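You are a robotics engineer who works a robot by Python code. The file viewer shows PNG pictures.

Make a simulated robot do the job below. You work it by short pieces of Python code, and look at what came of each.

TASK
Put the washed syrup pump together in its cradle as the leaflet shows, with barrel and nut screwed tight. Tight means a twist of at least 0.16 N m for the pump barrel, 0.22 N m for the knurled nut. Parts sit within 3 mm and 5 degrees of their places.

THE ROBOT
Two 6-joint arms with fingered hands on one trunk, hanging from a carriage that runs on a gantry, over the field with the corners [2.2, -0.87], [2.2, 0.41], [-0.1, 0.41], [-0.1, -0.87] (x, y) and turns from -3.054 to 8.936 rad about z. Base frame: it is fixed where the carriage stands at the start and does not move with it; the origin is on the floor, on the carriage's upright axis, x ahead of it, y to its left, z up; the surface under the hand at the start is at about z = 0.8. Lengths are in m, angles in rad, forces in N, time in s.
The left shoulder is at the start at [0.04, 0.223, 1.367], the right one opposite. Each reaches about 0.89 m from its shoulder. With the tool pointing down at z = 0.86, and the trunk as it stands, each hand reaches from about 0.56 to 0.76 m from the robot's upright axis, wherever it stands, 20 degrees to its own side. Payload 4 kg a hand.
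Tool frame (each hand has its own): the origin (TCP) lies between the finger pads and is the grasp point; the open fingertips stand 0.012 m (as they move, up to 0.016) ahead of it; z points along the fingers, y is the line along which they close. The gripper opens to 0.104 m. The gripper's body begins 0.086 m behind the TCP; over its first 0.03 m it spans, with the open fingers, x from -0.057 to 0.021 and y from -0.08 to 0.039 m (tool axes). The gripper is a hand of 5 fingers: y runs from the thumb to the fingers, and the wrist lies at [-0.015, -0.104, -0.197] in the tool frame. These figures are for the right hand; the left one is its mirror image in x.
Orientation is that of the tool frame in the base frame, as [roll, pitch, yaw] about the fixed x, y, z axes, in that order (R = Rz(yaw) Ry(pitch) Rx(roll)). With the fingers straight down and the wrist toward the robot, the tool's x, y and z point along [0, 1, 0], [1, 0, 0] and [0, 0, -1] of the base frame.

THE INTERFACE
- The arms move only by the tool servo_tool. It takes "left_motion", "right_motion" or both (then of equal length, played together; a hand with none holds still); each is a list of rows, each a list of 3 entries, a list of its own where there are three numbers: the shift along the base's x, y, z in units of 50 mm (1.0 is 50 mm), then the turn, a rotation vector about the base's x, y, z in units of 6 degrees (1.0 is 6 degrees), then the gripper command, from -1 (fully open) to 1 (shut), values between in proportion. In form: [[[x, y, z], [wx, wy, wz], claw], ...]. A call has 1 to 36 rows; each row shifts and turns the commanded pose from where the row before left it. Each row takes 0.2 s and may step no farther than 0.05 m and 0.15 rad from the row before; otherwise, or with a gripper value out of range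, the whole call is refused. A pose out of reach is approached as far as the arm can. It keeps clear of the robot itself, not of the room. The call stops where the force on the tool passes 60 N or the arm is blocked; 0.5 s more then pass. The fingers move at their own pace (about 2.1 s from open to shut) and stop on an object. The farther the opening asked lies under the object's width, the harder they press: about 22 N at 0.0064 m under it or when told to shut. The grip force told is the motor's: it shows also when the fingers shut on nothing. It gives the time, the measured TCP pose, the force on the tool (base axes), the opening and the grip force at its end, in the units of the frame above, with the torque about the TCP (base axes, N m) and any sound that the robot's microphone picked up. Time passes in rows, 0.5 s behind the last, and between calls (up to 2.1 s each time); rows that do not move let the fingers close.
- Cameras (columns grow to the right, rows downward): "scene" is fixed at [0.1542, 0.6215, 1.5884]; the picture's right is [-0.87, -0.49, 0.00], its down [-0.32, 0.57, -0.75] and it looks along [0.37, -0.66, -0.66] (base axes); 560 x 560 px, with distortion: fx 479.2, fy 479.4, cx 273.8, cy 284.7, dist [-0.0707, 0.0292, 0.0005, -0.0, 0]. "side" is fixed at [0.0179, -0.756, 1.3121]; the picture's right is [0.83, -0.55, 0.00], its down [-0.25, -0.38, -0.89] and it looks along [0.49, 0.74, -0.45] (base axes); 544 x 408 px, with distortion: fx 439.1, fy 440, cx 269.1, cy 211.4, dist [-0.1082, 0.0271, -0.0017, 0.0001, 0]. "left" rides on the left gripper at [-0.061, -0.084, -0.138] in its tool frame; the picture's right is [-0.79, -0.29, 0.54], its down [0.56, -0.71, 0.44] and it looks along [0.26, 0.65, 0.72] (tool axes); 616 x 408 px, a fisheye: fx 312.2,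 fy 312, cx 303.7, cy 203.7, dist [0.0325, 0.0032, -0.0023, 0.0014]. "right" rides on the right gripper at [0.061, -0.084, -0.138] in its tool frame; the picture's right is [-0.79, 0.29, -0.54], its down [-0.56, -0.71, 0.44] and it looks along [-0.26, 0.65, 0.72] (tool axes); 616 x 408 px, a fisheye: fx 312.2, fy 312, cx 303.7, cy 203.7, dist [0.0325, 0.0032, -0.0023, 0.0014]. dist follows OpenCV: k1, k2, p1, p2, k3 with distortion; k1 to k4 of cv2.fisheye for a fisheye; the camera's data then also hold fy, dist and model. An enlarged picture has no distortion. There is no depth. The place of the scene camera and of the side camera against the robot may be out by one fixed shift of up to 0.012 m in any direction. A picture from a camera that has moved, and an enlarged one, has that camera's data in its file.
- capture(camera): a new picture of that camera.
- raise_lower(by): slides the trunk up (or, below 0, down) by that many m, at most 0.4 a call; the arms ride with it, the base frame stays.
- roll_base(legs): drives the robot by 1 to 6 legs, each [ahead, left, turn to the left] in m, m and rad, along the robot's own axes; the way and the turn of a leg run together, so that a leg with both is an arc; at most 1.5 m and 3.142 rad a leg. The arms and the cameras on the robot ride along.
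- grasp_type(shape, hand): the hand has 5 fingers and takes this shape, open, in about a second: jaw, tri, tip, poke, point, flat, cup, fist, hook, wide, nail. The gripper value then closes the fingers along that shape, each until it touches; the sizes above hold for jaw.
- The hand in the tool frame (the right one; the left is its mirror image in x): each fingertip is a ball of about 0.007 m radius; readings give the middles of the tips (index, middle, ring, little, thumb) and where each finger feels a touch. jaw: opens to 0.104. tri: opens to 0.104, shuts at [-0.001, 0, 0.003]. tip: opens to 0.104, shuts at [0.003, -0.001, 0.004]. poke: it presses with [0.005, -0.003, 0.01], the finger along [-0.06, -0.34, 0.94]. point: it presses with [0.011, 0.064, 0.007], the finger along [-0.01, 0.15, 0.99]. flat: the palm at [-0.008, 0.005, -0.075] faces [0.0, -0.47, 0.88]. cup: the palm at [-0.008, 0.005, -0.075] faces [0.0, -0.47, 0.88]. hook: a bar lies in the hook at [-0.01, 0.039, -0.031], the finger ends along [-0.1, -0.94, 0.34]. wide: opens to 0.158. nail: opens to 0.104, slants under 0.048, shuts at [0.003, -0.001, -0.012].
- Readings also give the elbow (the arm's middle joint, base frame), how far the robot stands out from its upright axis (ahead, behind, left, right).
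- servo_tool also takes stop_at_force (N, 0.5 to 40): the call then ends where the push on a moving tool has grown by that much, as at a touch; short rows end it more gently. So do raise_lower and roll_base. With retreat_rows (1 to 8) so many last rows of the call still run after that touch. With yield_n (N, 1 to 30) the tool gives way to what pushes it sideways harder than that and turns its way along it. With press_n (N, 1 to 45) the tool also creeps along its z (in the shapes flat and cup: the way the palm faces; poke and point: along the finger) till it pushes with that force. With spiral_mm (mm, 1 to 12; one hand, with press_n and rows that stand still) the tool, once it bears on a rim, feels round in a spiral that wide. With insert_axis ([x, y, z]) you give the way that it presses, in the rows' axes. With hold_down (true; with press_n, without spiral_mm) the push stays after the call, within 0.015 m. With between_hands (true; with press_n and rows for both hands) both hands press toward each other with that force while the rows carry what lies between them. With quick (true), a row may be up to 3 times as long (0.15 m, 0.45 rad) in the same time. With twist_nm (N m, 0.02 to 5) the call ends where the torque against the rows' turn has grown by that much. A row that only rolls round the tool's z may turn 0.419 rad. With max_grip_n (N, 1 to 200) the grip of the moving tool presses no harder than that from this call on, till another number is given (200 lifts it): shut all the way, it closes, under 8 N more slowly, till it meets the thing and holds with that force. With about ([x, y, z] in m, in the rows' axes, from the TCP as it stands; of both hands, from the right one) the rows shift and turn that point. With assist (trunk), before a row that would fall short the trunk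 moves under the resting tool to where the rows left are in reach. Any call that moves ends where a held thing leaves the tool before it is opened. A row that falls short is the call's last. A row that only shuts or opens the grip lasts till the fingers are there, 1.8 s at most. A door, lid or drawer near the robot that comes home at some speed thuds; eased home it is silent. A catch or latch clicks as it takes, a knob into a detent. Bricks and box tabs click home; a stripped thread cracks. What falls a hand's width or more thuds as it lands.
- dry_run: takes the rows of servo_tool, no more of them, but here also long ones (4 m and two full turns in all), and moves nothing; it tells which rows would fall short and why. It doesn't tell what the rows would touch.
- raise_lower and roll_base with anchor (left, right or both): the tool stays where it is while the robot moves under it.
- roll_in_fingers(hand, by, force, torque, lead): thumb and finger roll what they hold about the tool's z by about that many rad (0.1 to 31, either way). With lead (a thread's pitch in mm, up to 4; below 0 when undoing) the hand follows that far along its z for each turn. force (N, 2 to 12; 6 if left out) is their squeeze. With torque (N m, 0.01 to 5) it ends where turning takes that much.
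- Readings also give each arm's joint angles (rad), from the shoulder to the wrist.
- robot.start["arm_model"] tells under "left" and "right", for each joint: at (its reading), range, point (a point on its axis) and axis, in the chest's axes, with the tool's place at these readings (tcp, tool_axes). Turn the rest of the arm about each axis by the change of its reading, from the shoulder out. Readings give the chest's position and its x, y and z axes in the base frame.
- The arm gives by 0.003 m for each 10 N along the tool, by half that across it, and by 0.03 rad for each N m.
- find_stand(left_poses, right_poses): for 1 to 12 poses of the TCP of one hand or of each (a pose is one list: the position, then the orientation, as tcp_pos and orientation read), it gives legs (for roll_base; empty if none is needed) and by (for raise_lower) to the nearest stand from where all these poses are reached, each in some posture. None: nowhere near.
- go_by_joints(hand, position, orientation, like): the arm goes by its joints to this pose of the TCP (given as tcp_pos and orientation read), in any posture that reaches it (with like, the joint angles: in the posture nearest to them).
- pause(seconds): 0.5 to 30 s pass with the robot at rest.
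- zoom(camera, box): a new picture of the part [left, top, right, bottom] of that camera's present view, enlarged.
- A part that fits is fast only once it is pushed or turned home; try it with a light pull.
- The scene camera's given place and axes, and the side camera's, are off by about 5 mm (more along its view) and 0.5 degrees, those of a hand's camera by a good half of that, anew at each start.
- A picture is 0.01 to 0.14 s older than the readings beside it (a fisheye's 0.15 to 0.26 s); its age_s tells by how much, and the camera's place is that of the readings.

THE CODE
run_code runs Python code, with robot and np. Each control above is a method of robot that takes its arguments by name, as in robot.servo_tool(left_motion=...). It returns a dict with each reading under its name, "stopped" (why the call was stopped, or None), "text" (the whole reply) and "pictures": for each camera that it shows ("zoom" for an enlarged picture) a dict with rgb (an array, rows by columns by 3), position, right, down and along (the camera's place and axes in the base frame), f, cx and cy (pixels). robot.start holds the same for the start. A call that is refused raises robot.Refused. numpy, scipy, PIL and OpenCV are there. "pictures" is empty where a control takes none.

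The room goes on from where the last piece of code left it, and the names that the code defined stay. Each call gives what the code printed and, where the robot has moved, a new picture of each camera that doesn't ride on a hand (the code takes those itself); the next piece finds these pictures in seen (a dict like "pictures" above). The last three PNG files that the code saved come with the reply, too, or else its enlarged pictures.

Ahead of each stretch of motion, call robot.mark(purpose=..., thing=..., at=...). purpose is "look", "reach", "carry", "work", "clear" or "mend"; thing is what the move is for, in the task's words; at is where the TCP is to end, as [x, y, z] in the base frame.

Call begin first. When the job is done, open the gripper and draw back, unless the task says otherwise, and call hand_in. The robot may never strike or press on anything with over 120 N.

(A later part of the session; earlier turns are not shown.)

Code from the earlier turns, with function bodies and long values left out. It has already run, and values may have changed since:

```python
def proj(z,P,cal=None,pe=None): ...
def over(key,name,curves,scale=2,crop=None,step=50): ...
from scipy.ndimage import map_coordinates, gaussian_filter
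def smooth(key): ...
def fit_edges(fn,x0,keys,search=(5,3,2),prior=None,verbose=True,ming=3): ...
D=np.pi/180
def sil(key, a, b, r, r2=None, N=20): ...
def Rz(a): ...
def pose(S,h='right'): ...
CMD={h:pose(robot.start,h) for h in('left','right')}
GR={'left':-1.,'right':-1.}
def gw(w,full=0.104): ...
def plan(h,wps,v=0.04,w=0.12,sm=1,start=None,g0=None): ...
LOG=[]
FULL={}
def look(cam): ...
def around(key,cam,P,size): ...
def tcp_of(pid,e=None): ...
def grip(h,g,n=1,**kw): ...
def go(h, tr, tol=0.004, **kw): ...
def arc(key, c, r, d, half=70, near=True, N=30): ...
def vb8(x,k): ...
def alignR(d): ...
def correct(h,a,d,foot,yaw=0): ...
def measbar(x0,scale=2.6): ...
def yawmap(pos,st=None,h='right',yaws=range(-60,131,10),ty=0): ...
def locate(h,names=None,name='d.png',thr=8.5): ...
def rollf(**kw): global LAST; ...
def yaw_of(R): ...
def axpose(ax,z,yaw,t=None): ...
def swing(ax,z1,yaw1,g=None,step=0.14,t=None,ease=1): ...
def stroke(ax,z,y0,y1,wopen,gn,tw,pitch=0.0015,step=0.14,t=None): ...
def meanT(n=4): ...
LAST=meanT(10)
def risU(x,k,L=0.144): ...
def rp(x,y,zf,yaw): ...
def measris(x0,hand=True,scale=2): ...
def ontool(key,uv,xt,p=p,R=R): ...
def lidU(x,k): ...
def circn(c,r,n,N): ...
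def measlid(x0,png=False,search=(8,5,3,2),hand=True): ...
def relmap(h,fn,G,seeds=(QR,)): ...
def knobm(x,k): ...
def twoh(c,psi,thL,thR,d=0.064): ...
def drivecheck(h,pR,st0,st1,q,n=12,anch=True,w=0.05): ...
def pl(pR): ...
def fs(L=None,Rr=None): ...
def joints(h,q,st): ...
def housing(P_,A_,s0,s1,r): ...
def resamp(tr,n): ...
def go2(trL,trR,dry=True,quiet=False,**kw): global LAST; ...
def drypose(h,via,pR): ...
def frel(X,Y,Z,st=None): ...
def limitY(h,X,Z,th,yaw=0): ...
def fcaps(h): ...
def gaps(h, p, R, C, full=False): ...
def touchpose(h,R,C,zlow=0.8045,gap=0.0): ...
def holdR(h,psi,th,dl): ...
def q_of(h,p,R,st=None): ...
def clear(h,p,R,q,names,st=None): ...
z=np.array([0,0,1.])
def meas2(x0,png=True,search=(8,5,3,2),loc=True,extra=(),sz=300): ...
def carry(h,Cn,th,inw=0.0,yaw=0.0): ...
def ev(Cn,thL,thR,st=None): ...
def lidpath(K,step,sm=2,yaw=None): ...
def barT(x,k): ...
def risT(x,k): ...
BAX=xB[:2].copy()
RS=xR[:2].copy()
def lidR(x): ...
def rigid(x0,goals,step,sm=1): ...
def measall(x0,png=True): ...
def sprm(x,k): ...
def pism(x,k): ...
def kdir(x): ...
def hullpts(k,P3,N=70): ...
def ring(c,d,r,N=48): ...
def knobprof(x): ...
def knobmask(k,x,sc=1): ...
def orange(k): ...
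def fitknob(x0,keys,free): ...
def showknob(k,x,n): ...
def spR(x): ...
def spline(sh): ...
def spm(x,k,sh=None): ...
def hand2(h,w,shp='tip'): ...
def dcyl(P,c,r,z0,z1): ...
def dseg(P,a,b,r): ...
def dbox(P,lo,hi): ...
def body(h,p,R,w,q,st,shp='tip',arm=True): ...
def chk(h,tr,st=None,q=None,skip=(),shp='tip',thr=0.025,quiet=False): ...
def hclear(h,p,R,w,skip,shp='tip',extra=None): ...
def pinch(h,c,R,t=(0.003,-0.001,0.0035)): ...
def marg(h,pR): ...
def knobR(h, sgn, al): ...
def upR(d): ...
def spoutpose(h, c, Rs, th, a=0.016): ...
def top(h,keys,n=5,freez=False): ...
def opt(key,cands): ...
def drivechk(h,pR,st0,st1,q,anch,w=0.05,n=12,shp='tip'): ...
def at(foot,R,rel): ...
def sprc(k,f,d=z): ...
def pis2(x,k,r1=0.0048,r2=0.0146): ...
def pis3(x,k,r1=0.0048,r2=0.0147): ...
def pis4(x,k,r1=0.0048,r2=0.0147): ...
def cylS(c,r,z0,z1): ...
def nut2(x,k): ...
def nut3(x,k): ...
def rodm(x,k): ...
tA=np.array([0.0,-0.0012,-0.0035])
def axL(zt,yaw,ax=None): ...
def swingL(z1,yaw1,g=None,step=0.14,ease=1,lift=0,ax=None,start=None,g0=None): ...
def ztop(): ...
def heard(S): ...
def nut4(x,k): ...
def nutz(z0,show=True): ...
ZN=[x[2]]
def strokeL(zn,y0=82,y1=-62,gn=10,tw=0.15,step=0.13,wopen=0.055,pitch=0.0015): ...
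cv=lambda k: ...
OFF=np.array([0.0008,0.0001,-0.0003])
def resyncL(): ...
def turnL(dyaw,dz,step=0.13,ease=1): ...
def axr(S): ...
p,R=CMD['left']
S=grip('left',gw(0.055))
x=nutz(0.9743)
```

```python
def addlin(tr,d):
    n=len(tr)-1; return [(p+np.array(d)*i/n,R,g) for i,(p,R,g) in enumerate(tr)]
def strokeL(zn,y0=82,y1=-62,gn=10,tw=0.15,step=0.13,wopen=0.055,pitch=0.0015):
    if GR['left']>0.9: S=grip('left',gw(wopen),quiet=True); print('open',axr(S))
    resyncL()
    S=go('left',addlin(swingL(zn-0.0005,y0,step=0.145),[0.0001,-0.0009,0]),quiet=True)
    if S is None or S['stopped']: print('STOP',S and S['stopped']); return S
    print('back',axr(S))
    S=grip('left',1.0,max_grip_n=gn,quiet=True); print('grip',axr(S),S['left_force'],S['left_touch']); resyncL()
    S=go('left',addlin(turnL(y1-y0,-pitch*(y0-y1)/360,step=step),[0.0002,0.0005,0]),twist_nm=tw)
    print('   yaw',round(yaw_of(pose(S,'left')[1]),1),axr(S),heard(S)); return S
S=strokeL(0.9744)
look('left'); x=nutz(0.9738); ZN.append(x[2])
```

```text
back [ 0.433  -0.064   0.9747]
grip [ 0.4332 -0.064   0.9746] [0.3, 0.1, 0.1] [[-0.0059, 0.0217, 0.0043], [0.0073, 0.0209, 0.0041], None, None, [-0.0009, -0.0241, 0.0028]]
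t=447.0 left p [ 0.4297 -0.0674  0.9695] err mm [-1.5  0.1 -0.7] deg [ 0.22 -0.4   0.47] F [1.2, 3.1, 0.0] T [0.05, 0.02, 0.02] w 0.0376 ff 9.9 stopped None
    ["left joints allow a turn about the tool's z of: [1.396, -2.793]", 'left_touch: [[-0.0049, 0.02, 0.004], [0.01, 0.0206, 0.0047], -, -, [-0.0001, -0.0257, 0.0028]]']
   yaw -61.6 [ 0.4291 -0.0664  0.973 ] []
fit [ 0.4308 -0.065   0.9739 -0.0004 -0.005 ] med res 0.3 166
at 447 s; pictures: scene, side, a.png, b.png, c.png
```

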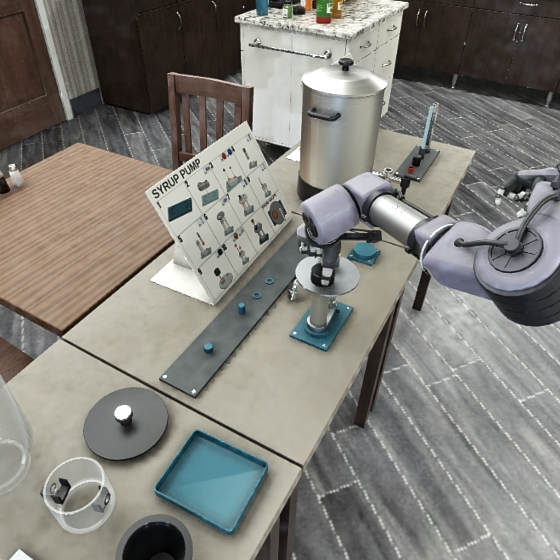

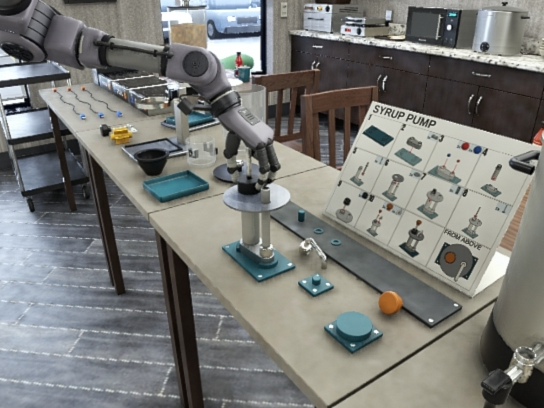

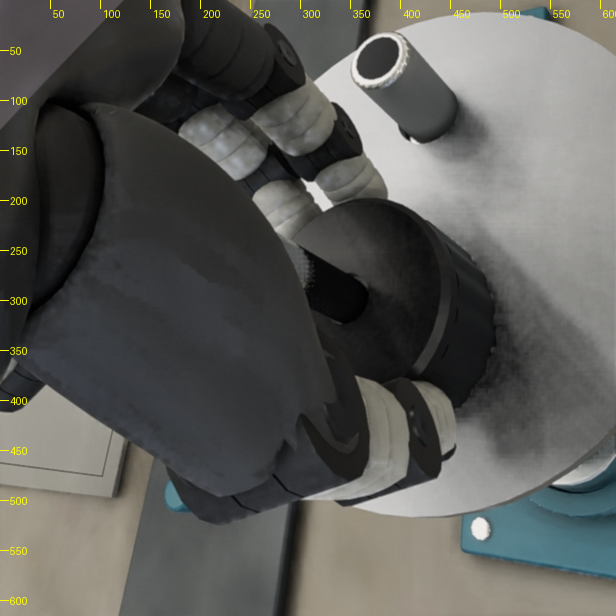

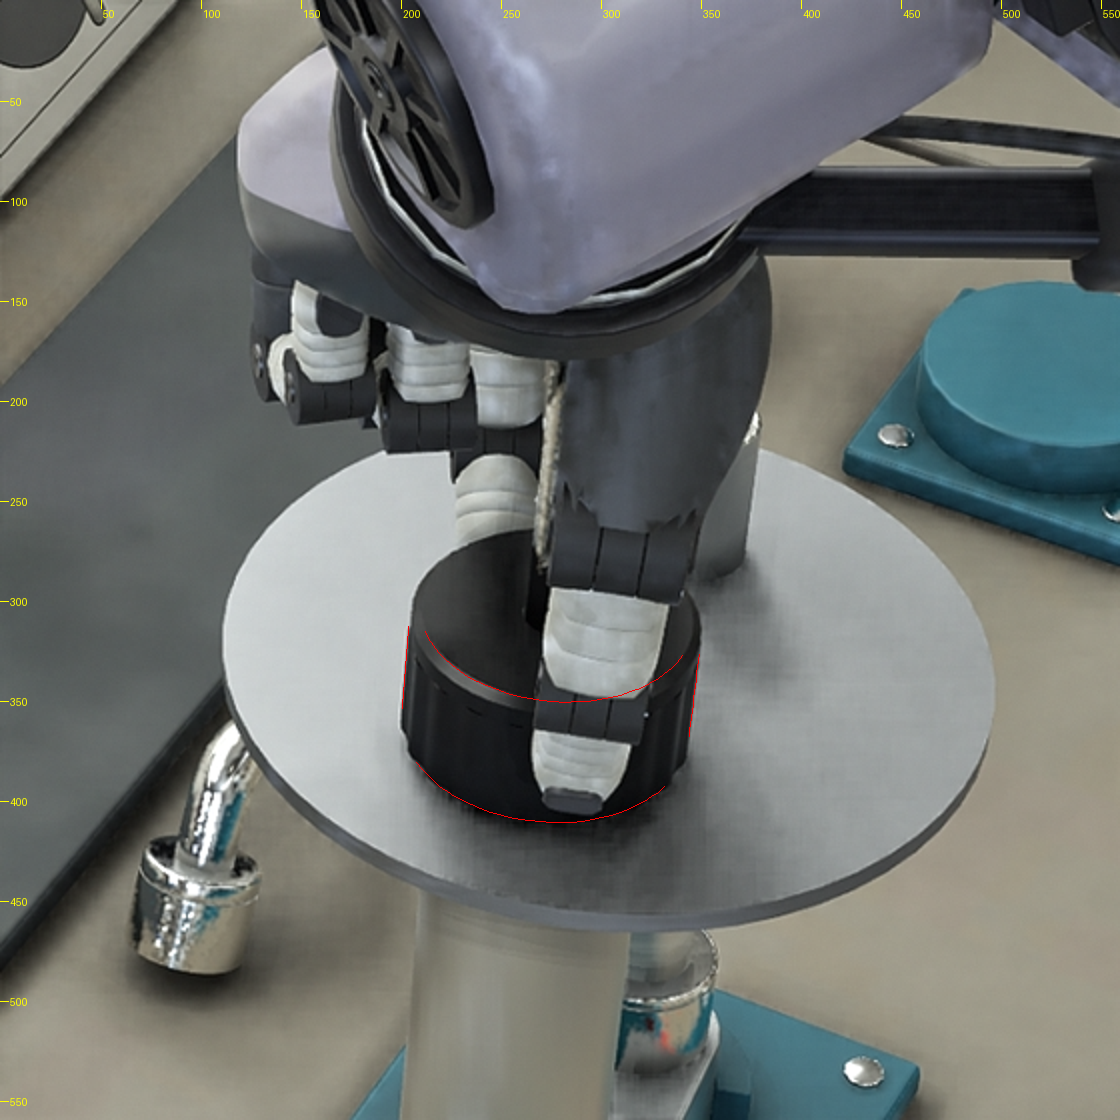

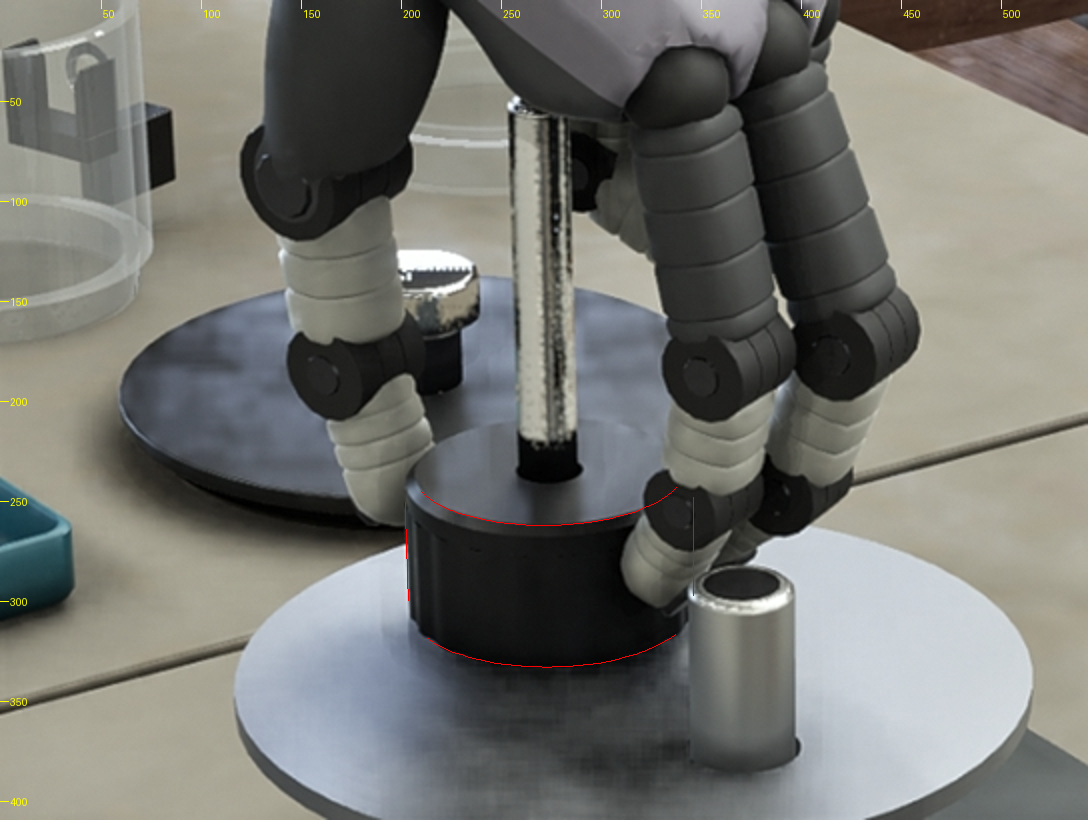

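```python
def nutrel(zn):
    look('left'); around('h','left',np.r_[BAX,zn],160); p,R=tcp_of(FULL['left']['pid'])
    f=lambda x,k:[arc(k,np.r_[x[:2],zn],0.0225,(0,0,1),half=55),arc(k,np.r_[x[:2],zn-0.0016],0.0241,(0,0,1),half=35)][:1]+[arc(k,np.r_[x[:2],zn-0.0008],0.0233,(0,0,1),half=30,near=False)][:0]+sil(k,np.r_[x[:2],zn-0.004],np.r_[x[:2],zn-0.022],0.0241,N=10)[:2]
    best=None
    for dx in(-0.0015,0,0.0015):
        for dy in(-0.0015,0,0.0015):
            x=fit_edges(f,np.array(BAX)+[dx,dy],['h'],search=(4,2),verbose=False)
            uv=proj('h',f(x,'h')[0]); im=smooth('h'); 
            sc=0
            for rr,sg in((0.0218,-1),(0.0232,1)):
                q=proj('h',arc('h',np.r_[x,zn-(0.0007 if sg>0 else 0)],rr,(0,0,1),half=45)); sc+=sg*map_coordinates(im.mean(2),[q[:,1],q[:,0]],order=1).mean()
            if best is None or sc>best[0]: best=(sc,x)
    x=best[1]; over('h','a.png',[(c,(255,0,0)) for c in f(x,'h')],scale=1)
    rel=R.T@(np.r_[x,zn]-p); print('nut in tool',rel.round(4),'score',round(best[0],1)); return rel
rel=nutrel(0.9739); print(LAST['left_fingertips'])
```

```text
nut in tool [ 0.0019 -0.0022 -0.0046] score 22.8
[[-0.0084, 0.0244, 0.0038], [0.0102, 0.0263, 0.0037], [0.0274, -0.0036, -0.065], [0.043, -0.0069, -0.0697], [-0.001, -0.0307, 0.0032]]
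at 447 s; pictures: a.png
```

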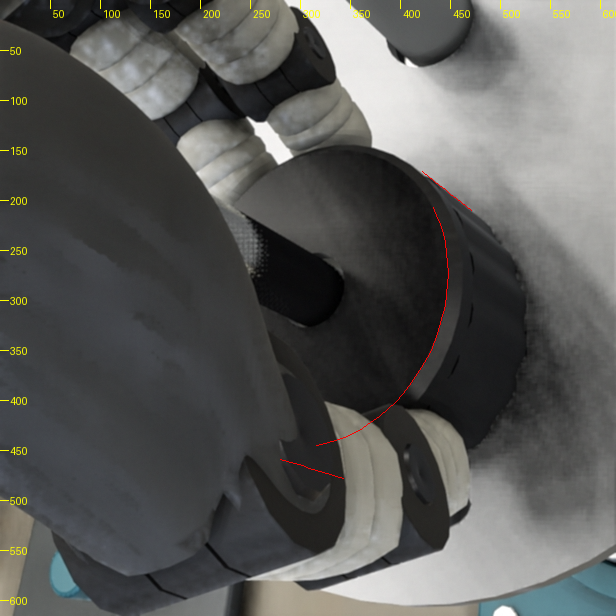

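```python
def camsync(zn):
    rel=nutrel(zn); p,R=pose(LAST,'left'); R=CMD['left'][1]; c=p+R@rel
    CMD['left']=(p+np.r_[BAX-c[:2],-0.0003],R); return rel
def strokeL(zn,y0=82,y1=-62,gn=10,tw=0.15,step=0.13,wopen=0.055,pitch=0.0015):
    if GR['left']>0.9: S=grip('left',gw(wopen),quiet=True); print('open',axr(S))
    camsync(zn)
    S=go('left',addlin(swingL(zn-0.0005,y0,step=0.145),[0,-0.0006,0]),quiet=True)
    if S is None or S['stopped']: print('STOP',S and S['stopped']); return S
    print('back',axr(S))
    S=grip('left',1.0,max_grip_n=gn,quiet=True); print('grip',axr(S),S['left_force'],S['left_touch']); camsync(zn)
    S=go('left',addlin(turnL(y1-y0,-pitch*(y0-y1)/360,step=step),[0.0005,0.0005,0]),twist_nm=tw)
    print('   yaw',round(yaw_of(pose(S,'left')[1]),1),axr(S),heard(S)); return S
S=strokeL(0.9739)
look('left'); x=nutz(0.9733); ZN.append(x[2])
```

```text
open [ 0.4288 -0.0687  0.974 ]
nut in tool [ 0.0043 -0.0026 -0.0033] score 20.3
back [ 0.431  -0.0645  0.9748]
grip [ 0.4314 -0.0647  0.9745] [0.4, 1.2, 0.3] [[-0.0057, 0.0217, 0.0035], [0.009, 0.0211, 0.004], None, None, [-0.0003, -0.0242, 0.003]]
nut in tool [ 0.0006 -0.     -0.004 ] score 41.7
t=459.0 left p [ 0.4307 -0.0641  0.9707] err mm [-1.   0.5  0.6] deg [-0.14 -0.66  0.13] F [-0.9, -2.0, 0.0] T [0.04, 0.04, 0.06] w 0.0391 ff 9.9 stopped None
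    ["left joints allow a turn about the tool's z of: [1.396, -2.793]", 'left_touch: [[-0.0056, 0.0219, 0.0041], [0.0082, 0.0209, 0.0041], -, -, [0.0003, -0.0237, 0.0024]]']
   yaw -61.9 [ 0.4301 -0.063   0.9742] []
fit [ 0.432  -0.0636  0.9733  0.0056  0.0014] med res 0.27 160
at 459 s; pictures: scene, side, a.png, b.png, c.png
```

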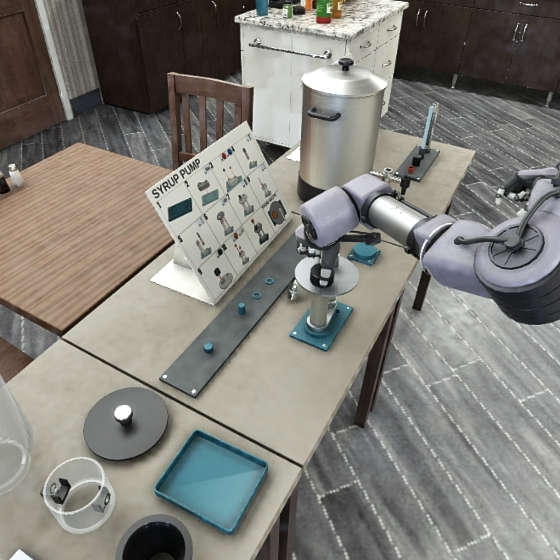

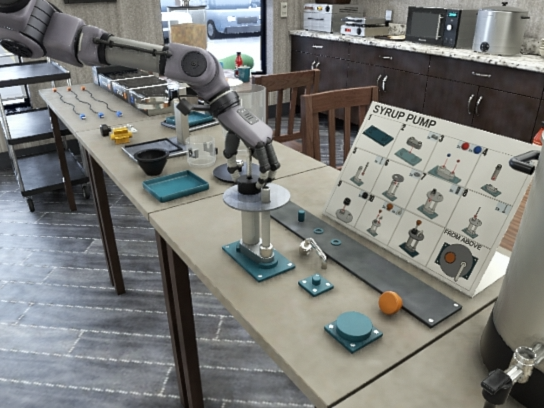

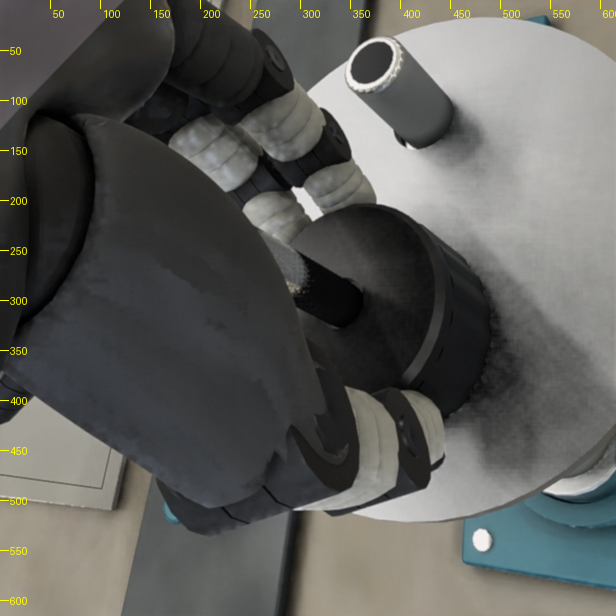

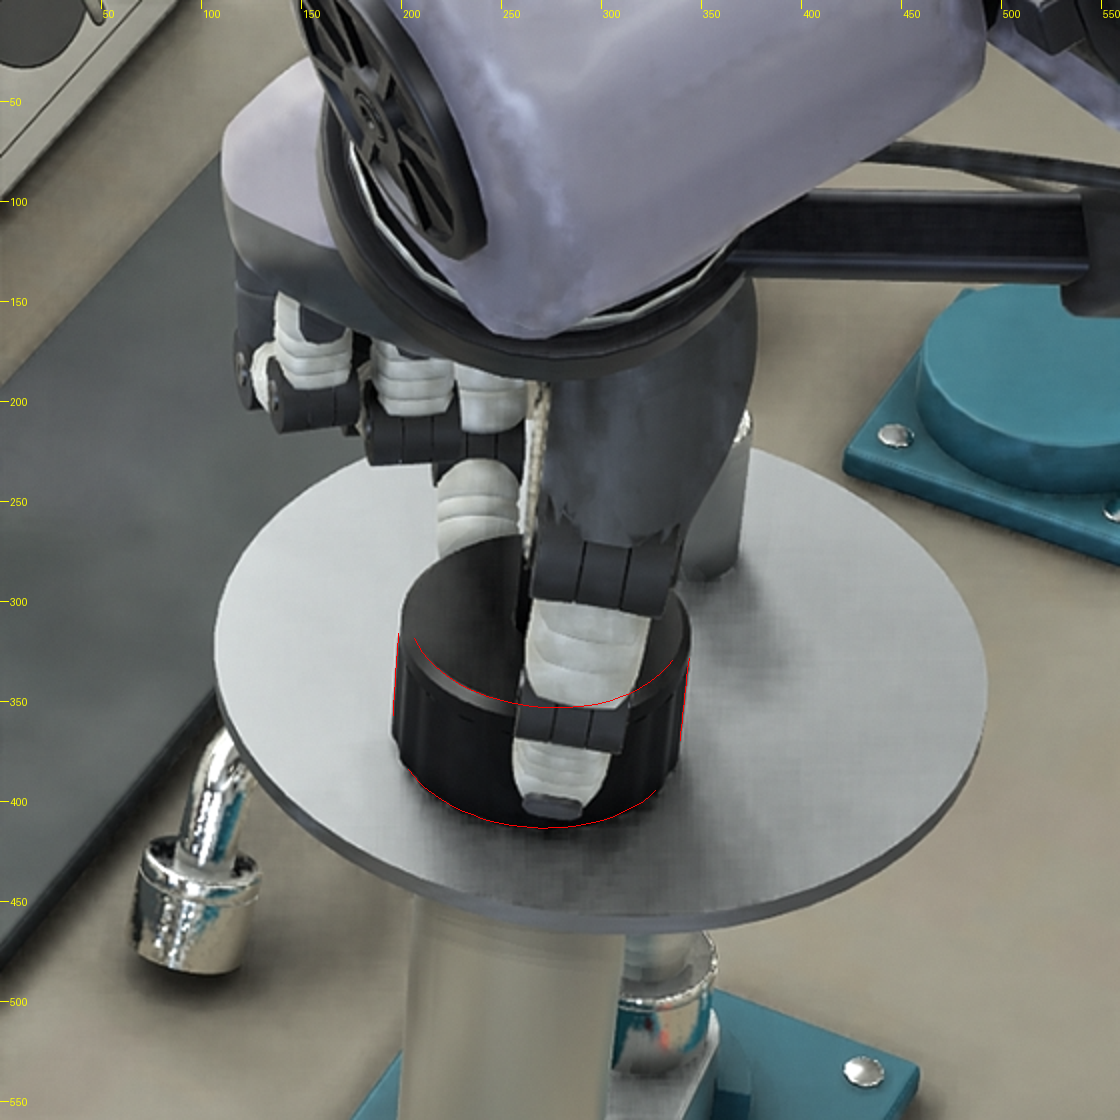

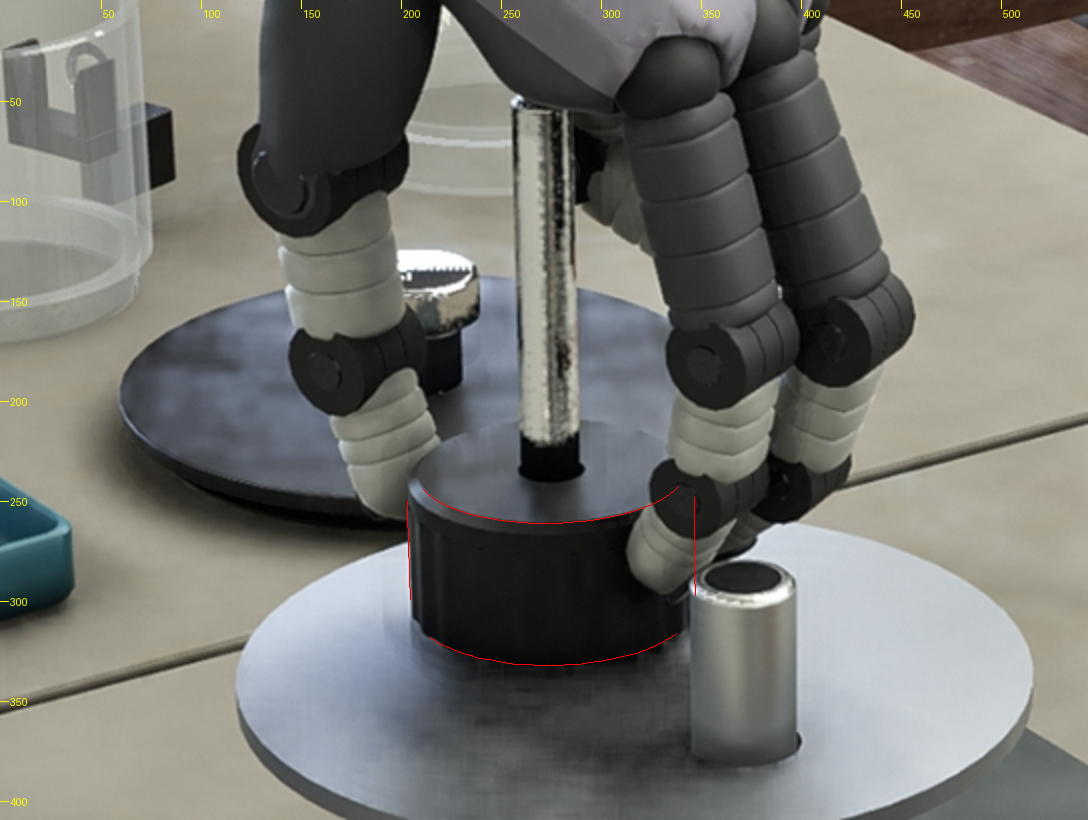

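```python
def strokeL(zn,y0=82,y1=-62,gn=10,tw=0.15,step=0.13,wopen=0.055,pitch=0.0015):
    if GR['left']>0.9: S=grip('left',gw(wopen),quiet=True); print('open',axr(S))
    camsync(zn)
    S=go('left',addlin(swingL(zn-0.0005,y0,step=0.145),[0,-0.0003,0]),quiet=True)
    if S is None or S['stopped']: print('STOP',S and S['stopped']); return S
    print('back',axr(S))
    S=grip('left',1.0,max_grip_n=gn,quiet=True); print('grip',axr(S),S['left_force'],S['left_touch']); camsync(zn)
    S=go('left',addlin(turnL(y1-y0,-pitch*(y0-y1)/360,step=step),[0.0003,-0.0002,0]),twist_nm=tw)
    print('   yaw',round(yaw_of(pose(S,'left')[1]),1),axr(S),heard(S)); return S
S=strokeL(0.9733,gn=11,tw=0.13)
look('left'); x=nutz(0.9727); ZN.append(x[2])
```

```text
open [ 0.43   -0.063   0.9734]
nut in tool [-0.0005  0.0012 -0.003 ] score 23.1
back [ 0.4311 -0.0654  0.9742]
grip [ 0.4312 -0.0653  0.9738] [0.9, 0.6, 1.2] [[-0.007, 0.0221, 0.0037], [0.0092, 0.0211, 0.0045], None, None, [-0.0007, -0.0243, 0.0031]]
nut in tool [-0.0001 -0.0003 -0.0039] score 48.1
t=471.1 left p [ 0.4323 -0.0646  0.9693] err mm [-0.   0.6 -0.1] deg [-0.04 -0.48  0.42] F [1.8, 0.5, -0.8] T [0.03, 0.0, 0.03] w 0.0391 ff 7.7 stopped None
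    ["left joints allow a turn about the tool's z of: [1.396, -2.793]", 'left_touch: [[-0.007, 0.0225, 0.0039], [0.0076, 0.021, 0.004], -, -, [-0.0017, -0.0243, 0.0032]]']
   yaw -61.6 [ 0.4317 -0.0635  0.9728] []
fit [ 0.4316 -0.0646  0.9725  0.0022  0.0003] med res 0.25 165
at 471 s; pictures: scene, side, a.png, b.png, c.png
```

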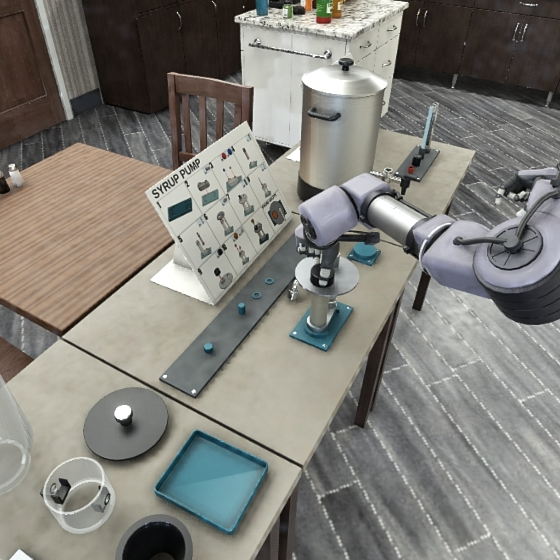

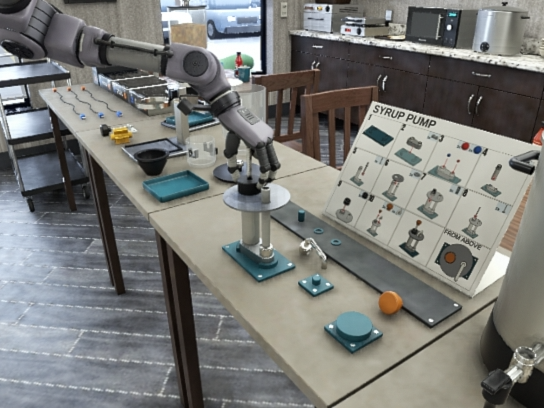

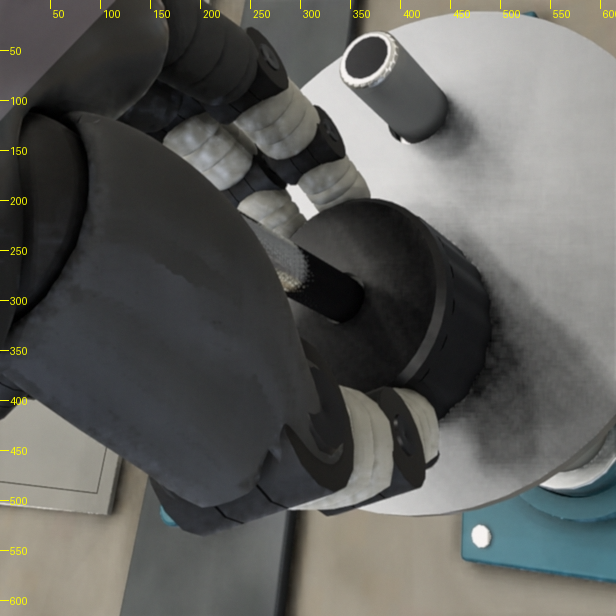

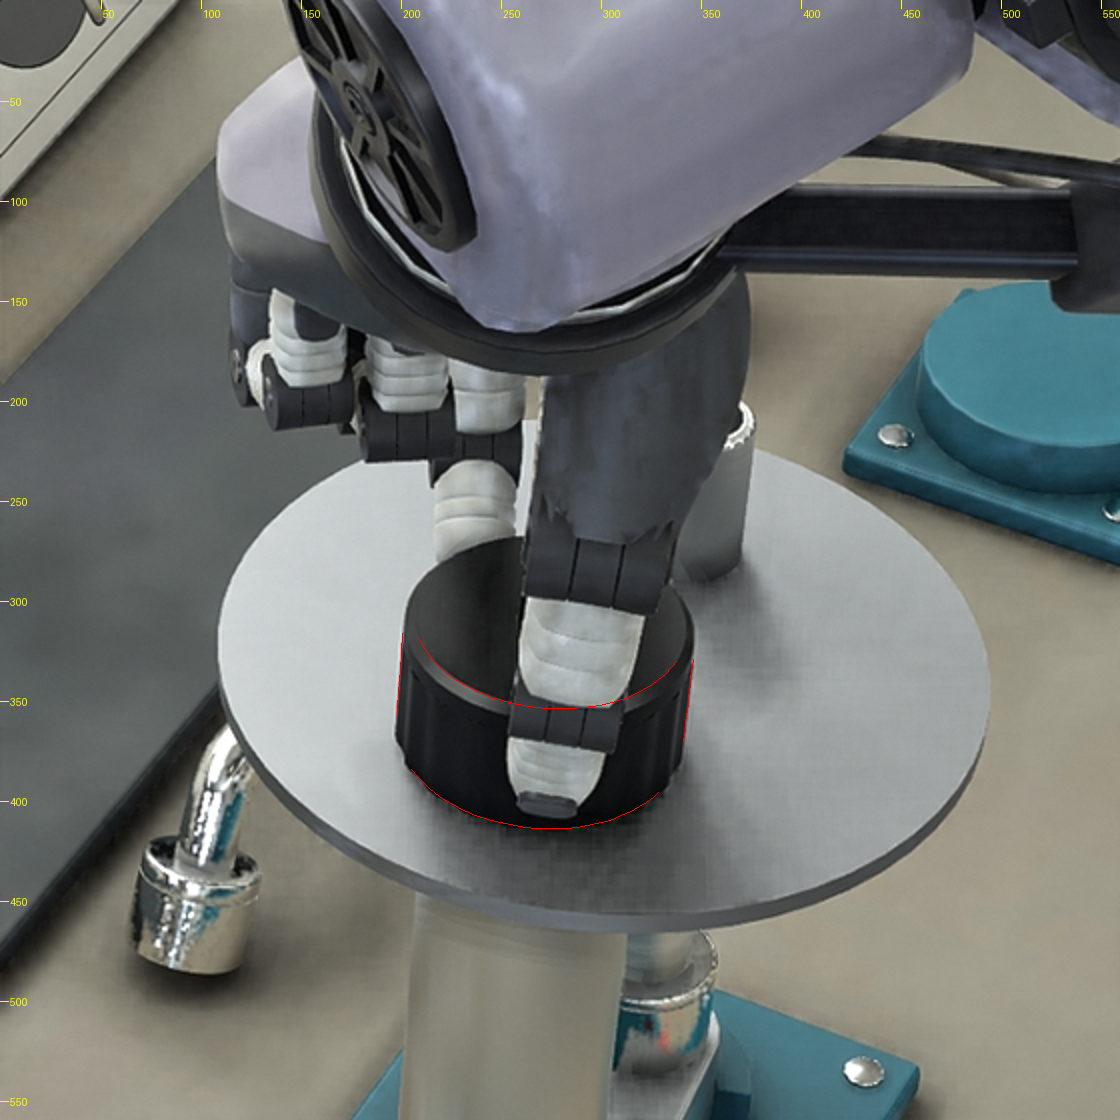

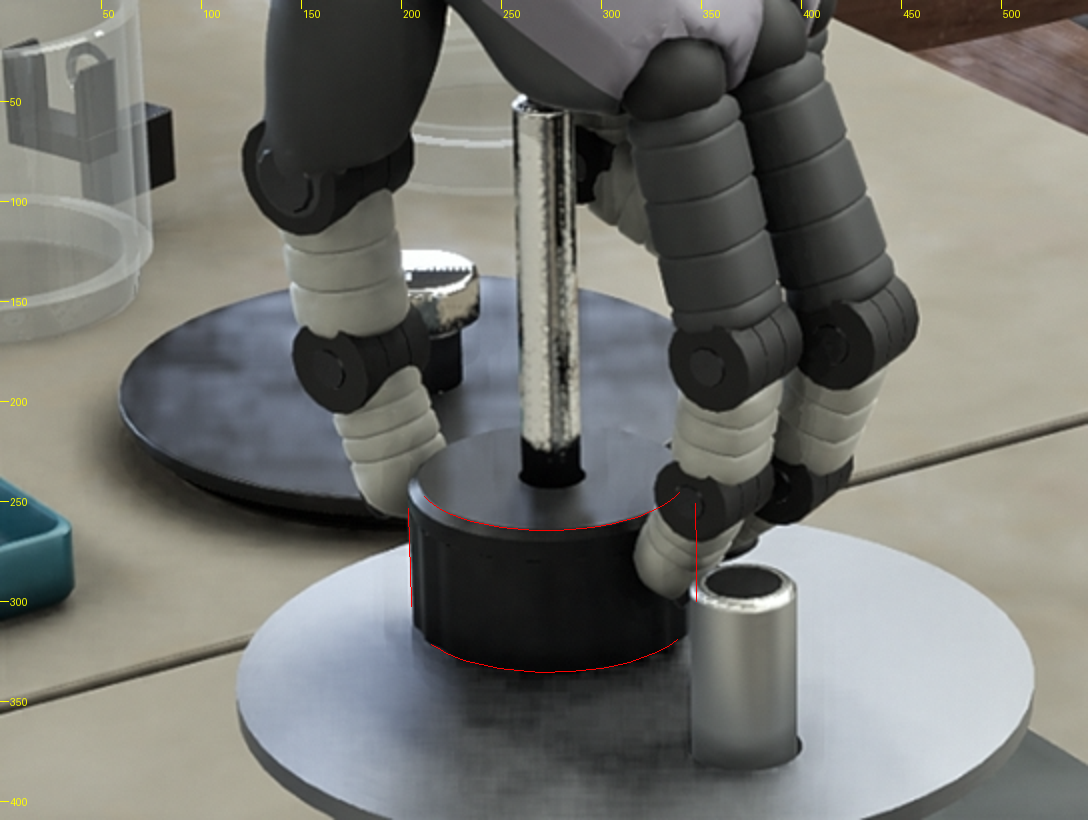

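```python
S=strokeL(0.9722,gn=14,tw=0.13,step=0.10)
look('left'); x=nutz(0.972); ZN.append(x[2])
```

```text
open [ 0.4317 -0.0634  0.9727]
nut in tool [-0.0005 -0.0001 -0.0023] score 21.4
back [ 0.4309 -0.065   0.9728]
grip [ 0.4305 -0.0649  0.9723] [0.0, -0.5, 0.7] [[-0.0085, 0.022, 0.0041], [0.0081, 0.0211, 0.0037], None, None, [0.0, -0.0239, 0.0029]]
nut in tool [-0.0006  0.0005 -0.0027] score 43.9
t=484.3 left p [ 0.4327 -0.0634  0.9707] err mm [0.4 0.9 2.8] deg [-0.23 -0.25  0.19] F [-0.3, -2.4, -0.7] T [-0.04, -0.01, 0.05] w 0.0371 ff 14.2 stopped None
    ["left joints allow a turn about the tool's z of: [1.396, -2.793]", 'left_touch: [[-0.0088, 0.0228, 0.0039], [0.008, 0.0209, 0.0043], -, -, [0.0, -0.0236, 0.0023]]']
   yaw -61.8 [ 0.4321 -0.0623  0.9742] []
fit [ 0.4316 -0.0643  0.9719  0.0023  0.0017] med res 0.26 165
at 484 s; pictures: scene, side, a.png, b.png, c.png
```

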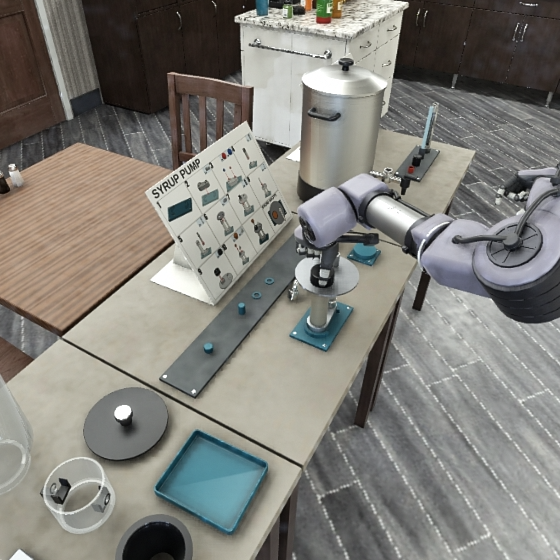

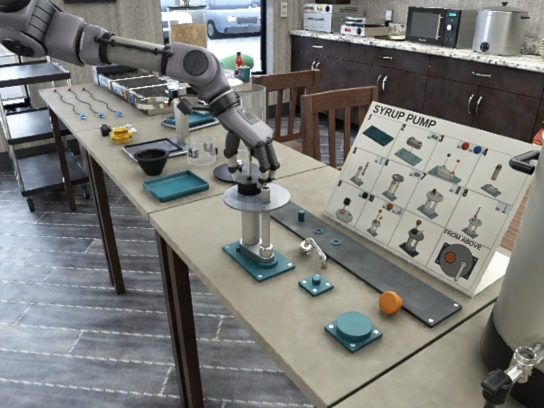

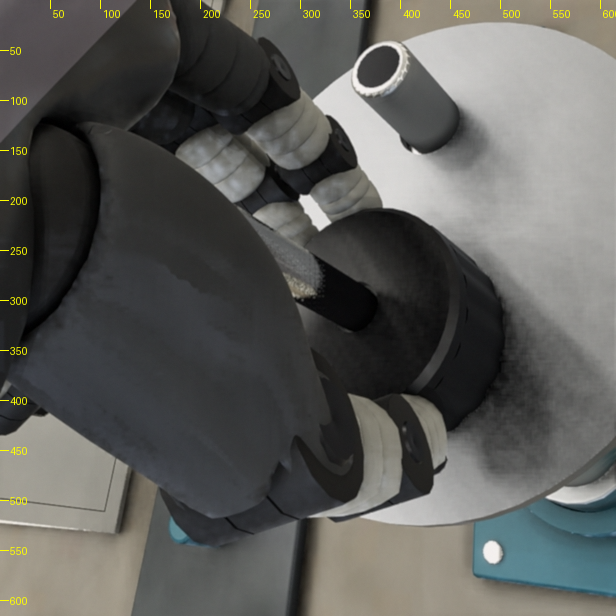

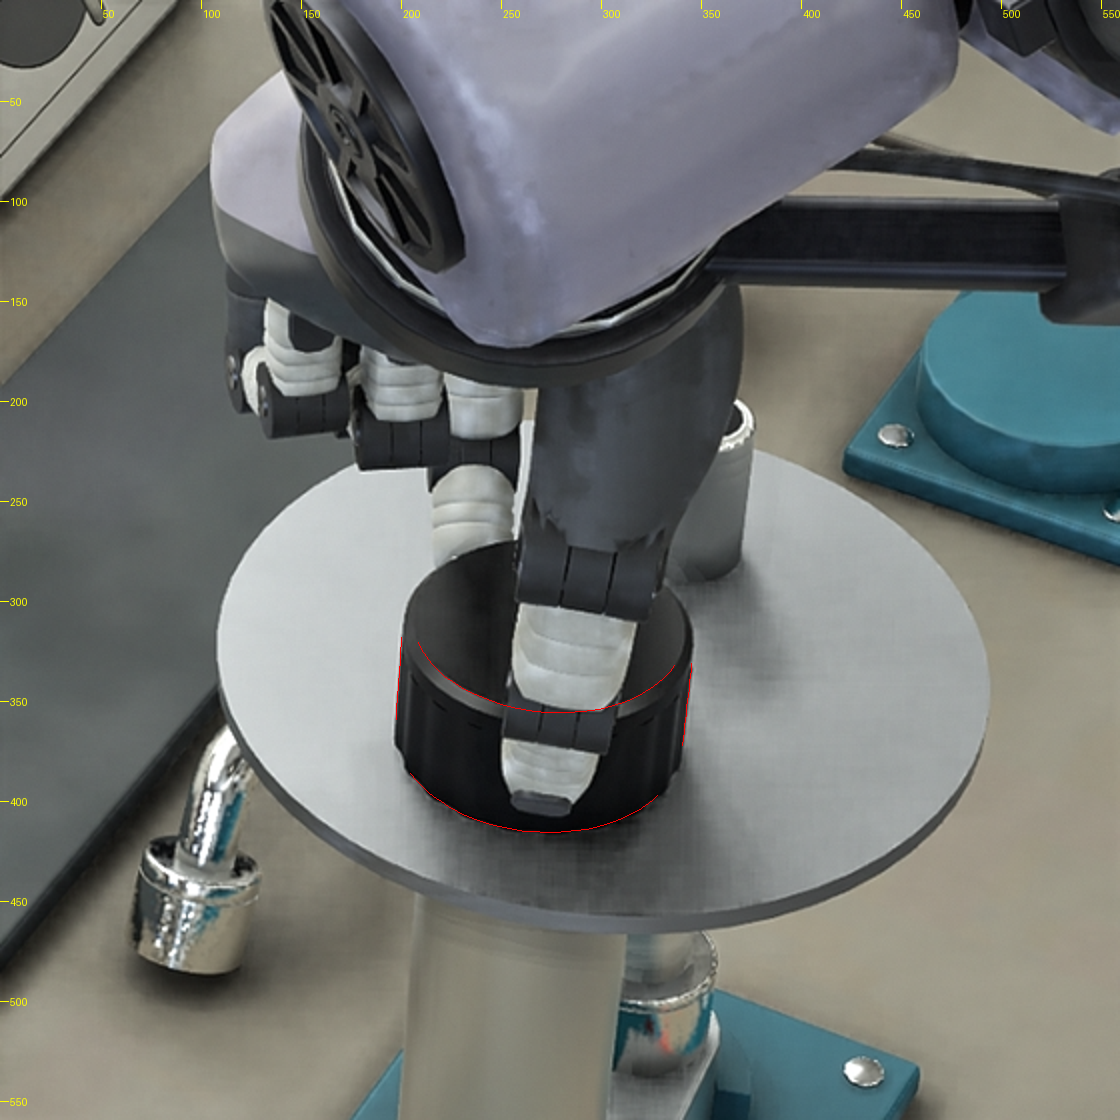

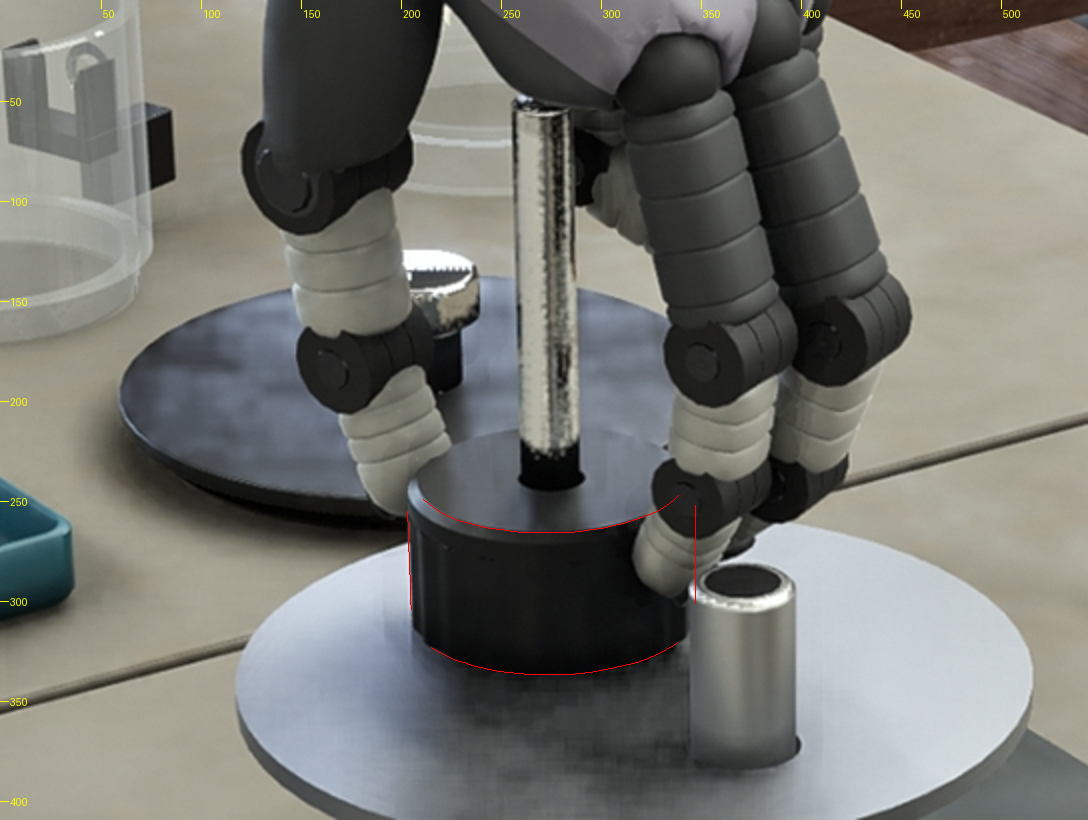

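```python
S=strokeL(0.9715,gn=15,tw=0.13,step=0.08)
look('left'); x=nutz(0.9716); ZN.append(x[2])
```

```text
open [ 0.4324 -0.0611  0.9741]
nut in tool [-0.002   0.0018 -0.0018] score 20.1
back [ 0.4311 -0.0657  0.9707]
grip [ 0.4307 -0.0657  0.9706] [-0.5, -0.9, 1.3] [[-0.0059, 0.0234, 0.0038], [0.0071, 0.0233, 0.0032], None, None, [-0.0002, -0.0229, 0.0031]]
nut in tool [ 0.0009  0.0005 -0.0052] score 38.9
t=497.4 left p [ 0.4307 -0.0646  0.9672] err mm [0. 0. 0.] deg [0. 0. 0.] F [1.4, -0.6, 0.2] T [-0.02, -0.02, 0.1] w 0.0395 ff 14.7 stopped stopped in row 27 (left hand): the torque grew by the amount asked; the commanded pose is now the measured one
    ["left joints allow a turn about the tool's z of: [1.92, -2.269]", 'stopped in row 27 (left hand): the torque grew by the amount asked; the commanded pose is now the measured one', 'left_touch: [[-0.0061, 0.0234, 0.0043], [0.0081, 0.023, 0.0041], -, -, [-0.0002, -0.0227, 0.0026]]']
   yaw -30.8 [ 0.4297 -0.064   0.9707] []
fit [ 0.4314 -0.0644  0.9715  0.0003 -0.0005] med res 0.27 162
at 497 s; pictures: scene, side, a.png, b.png, c.png
```

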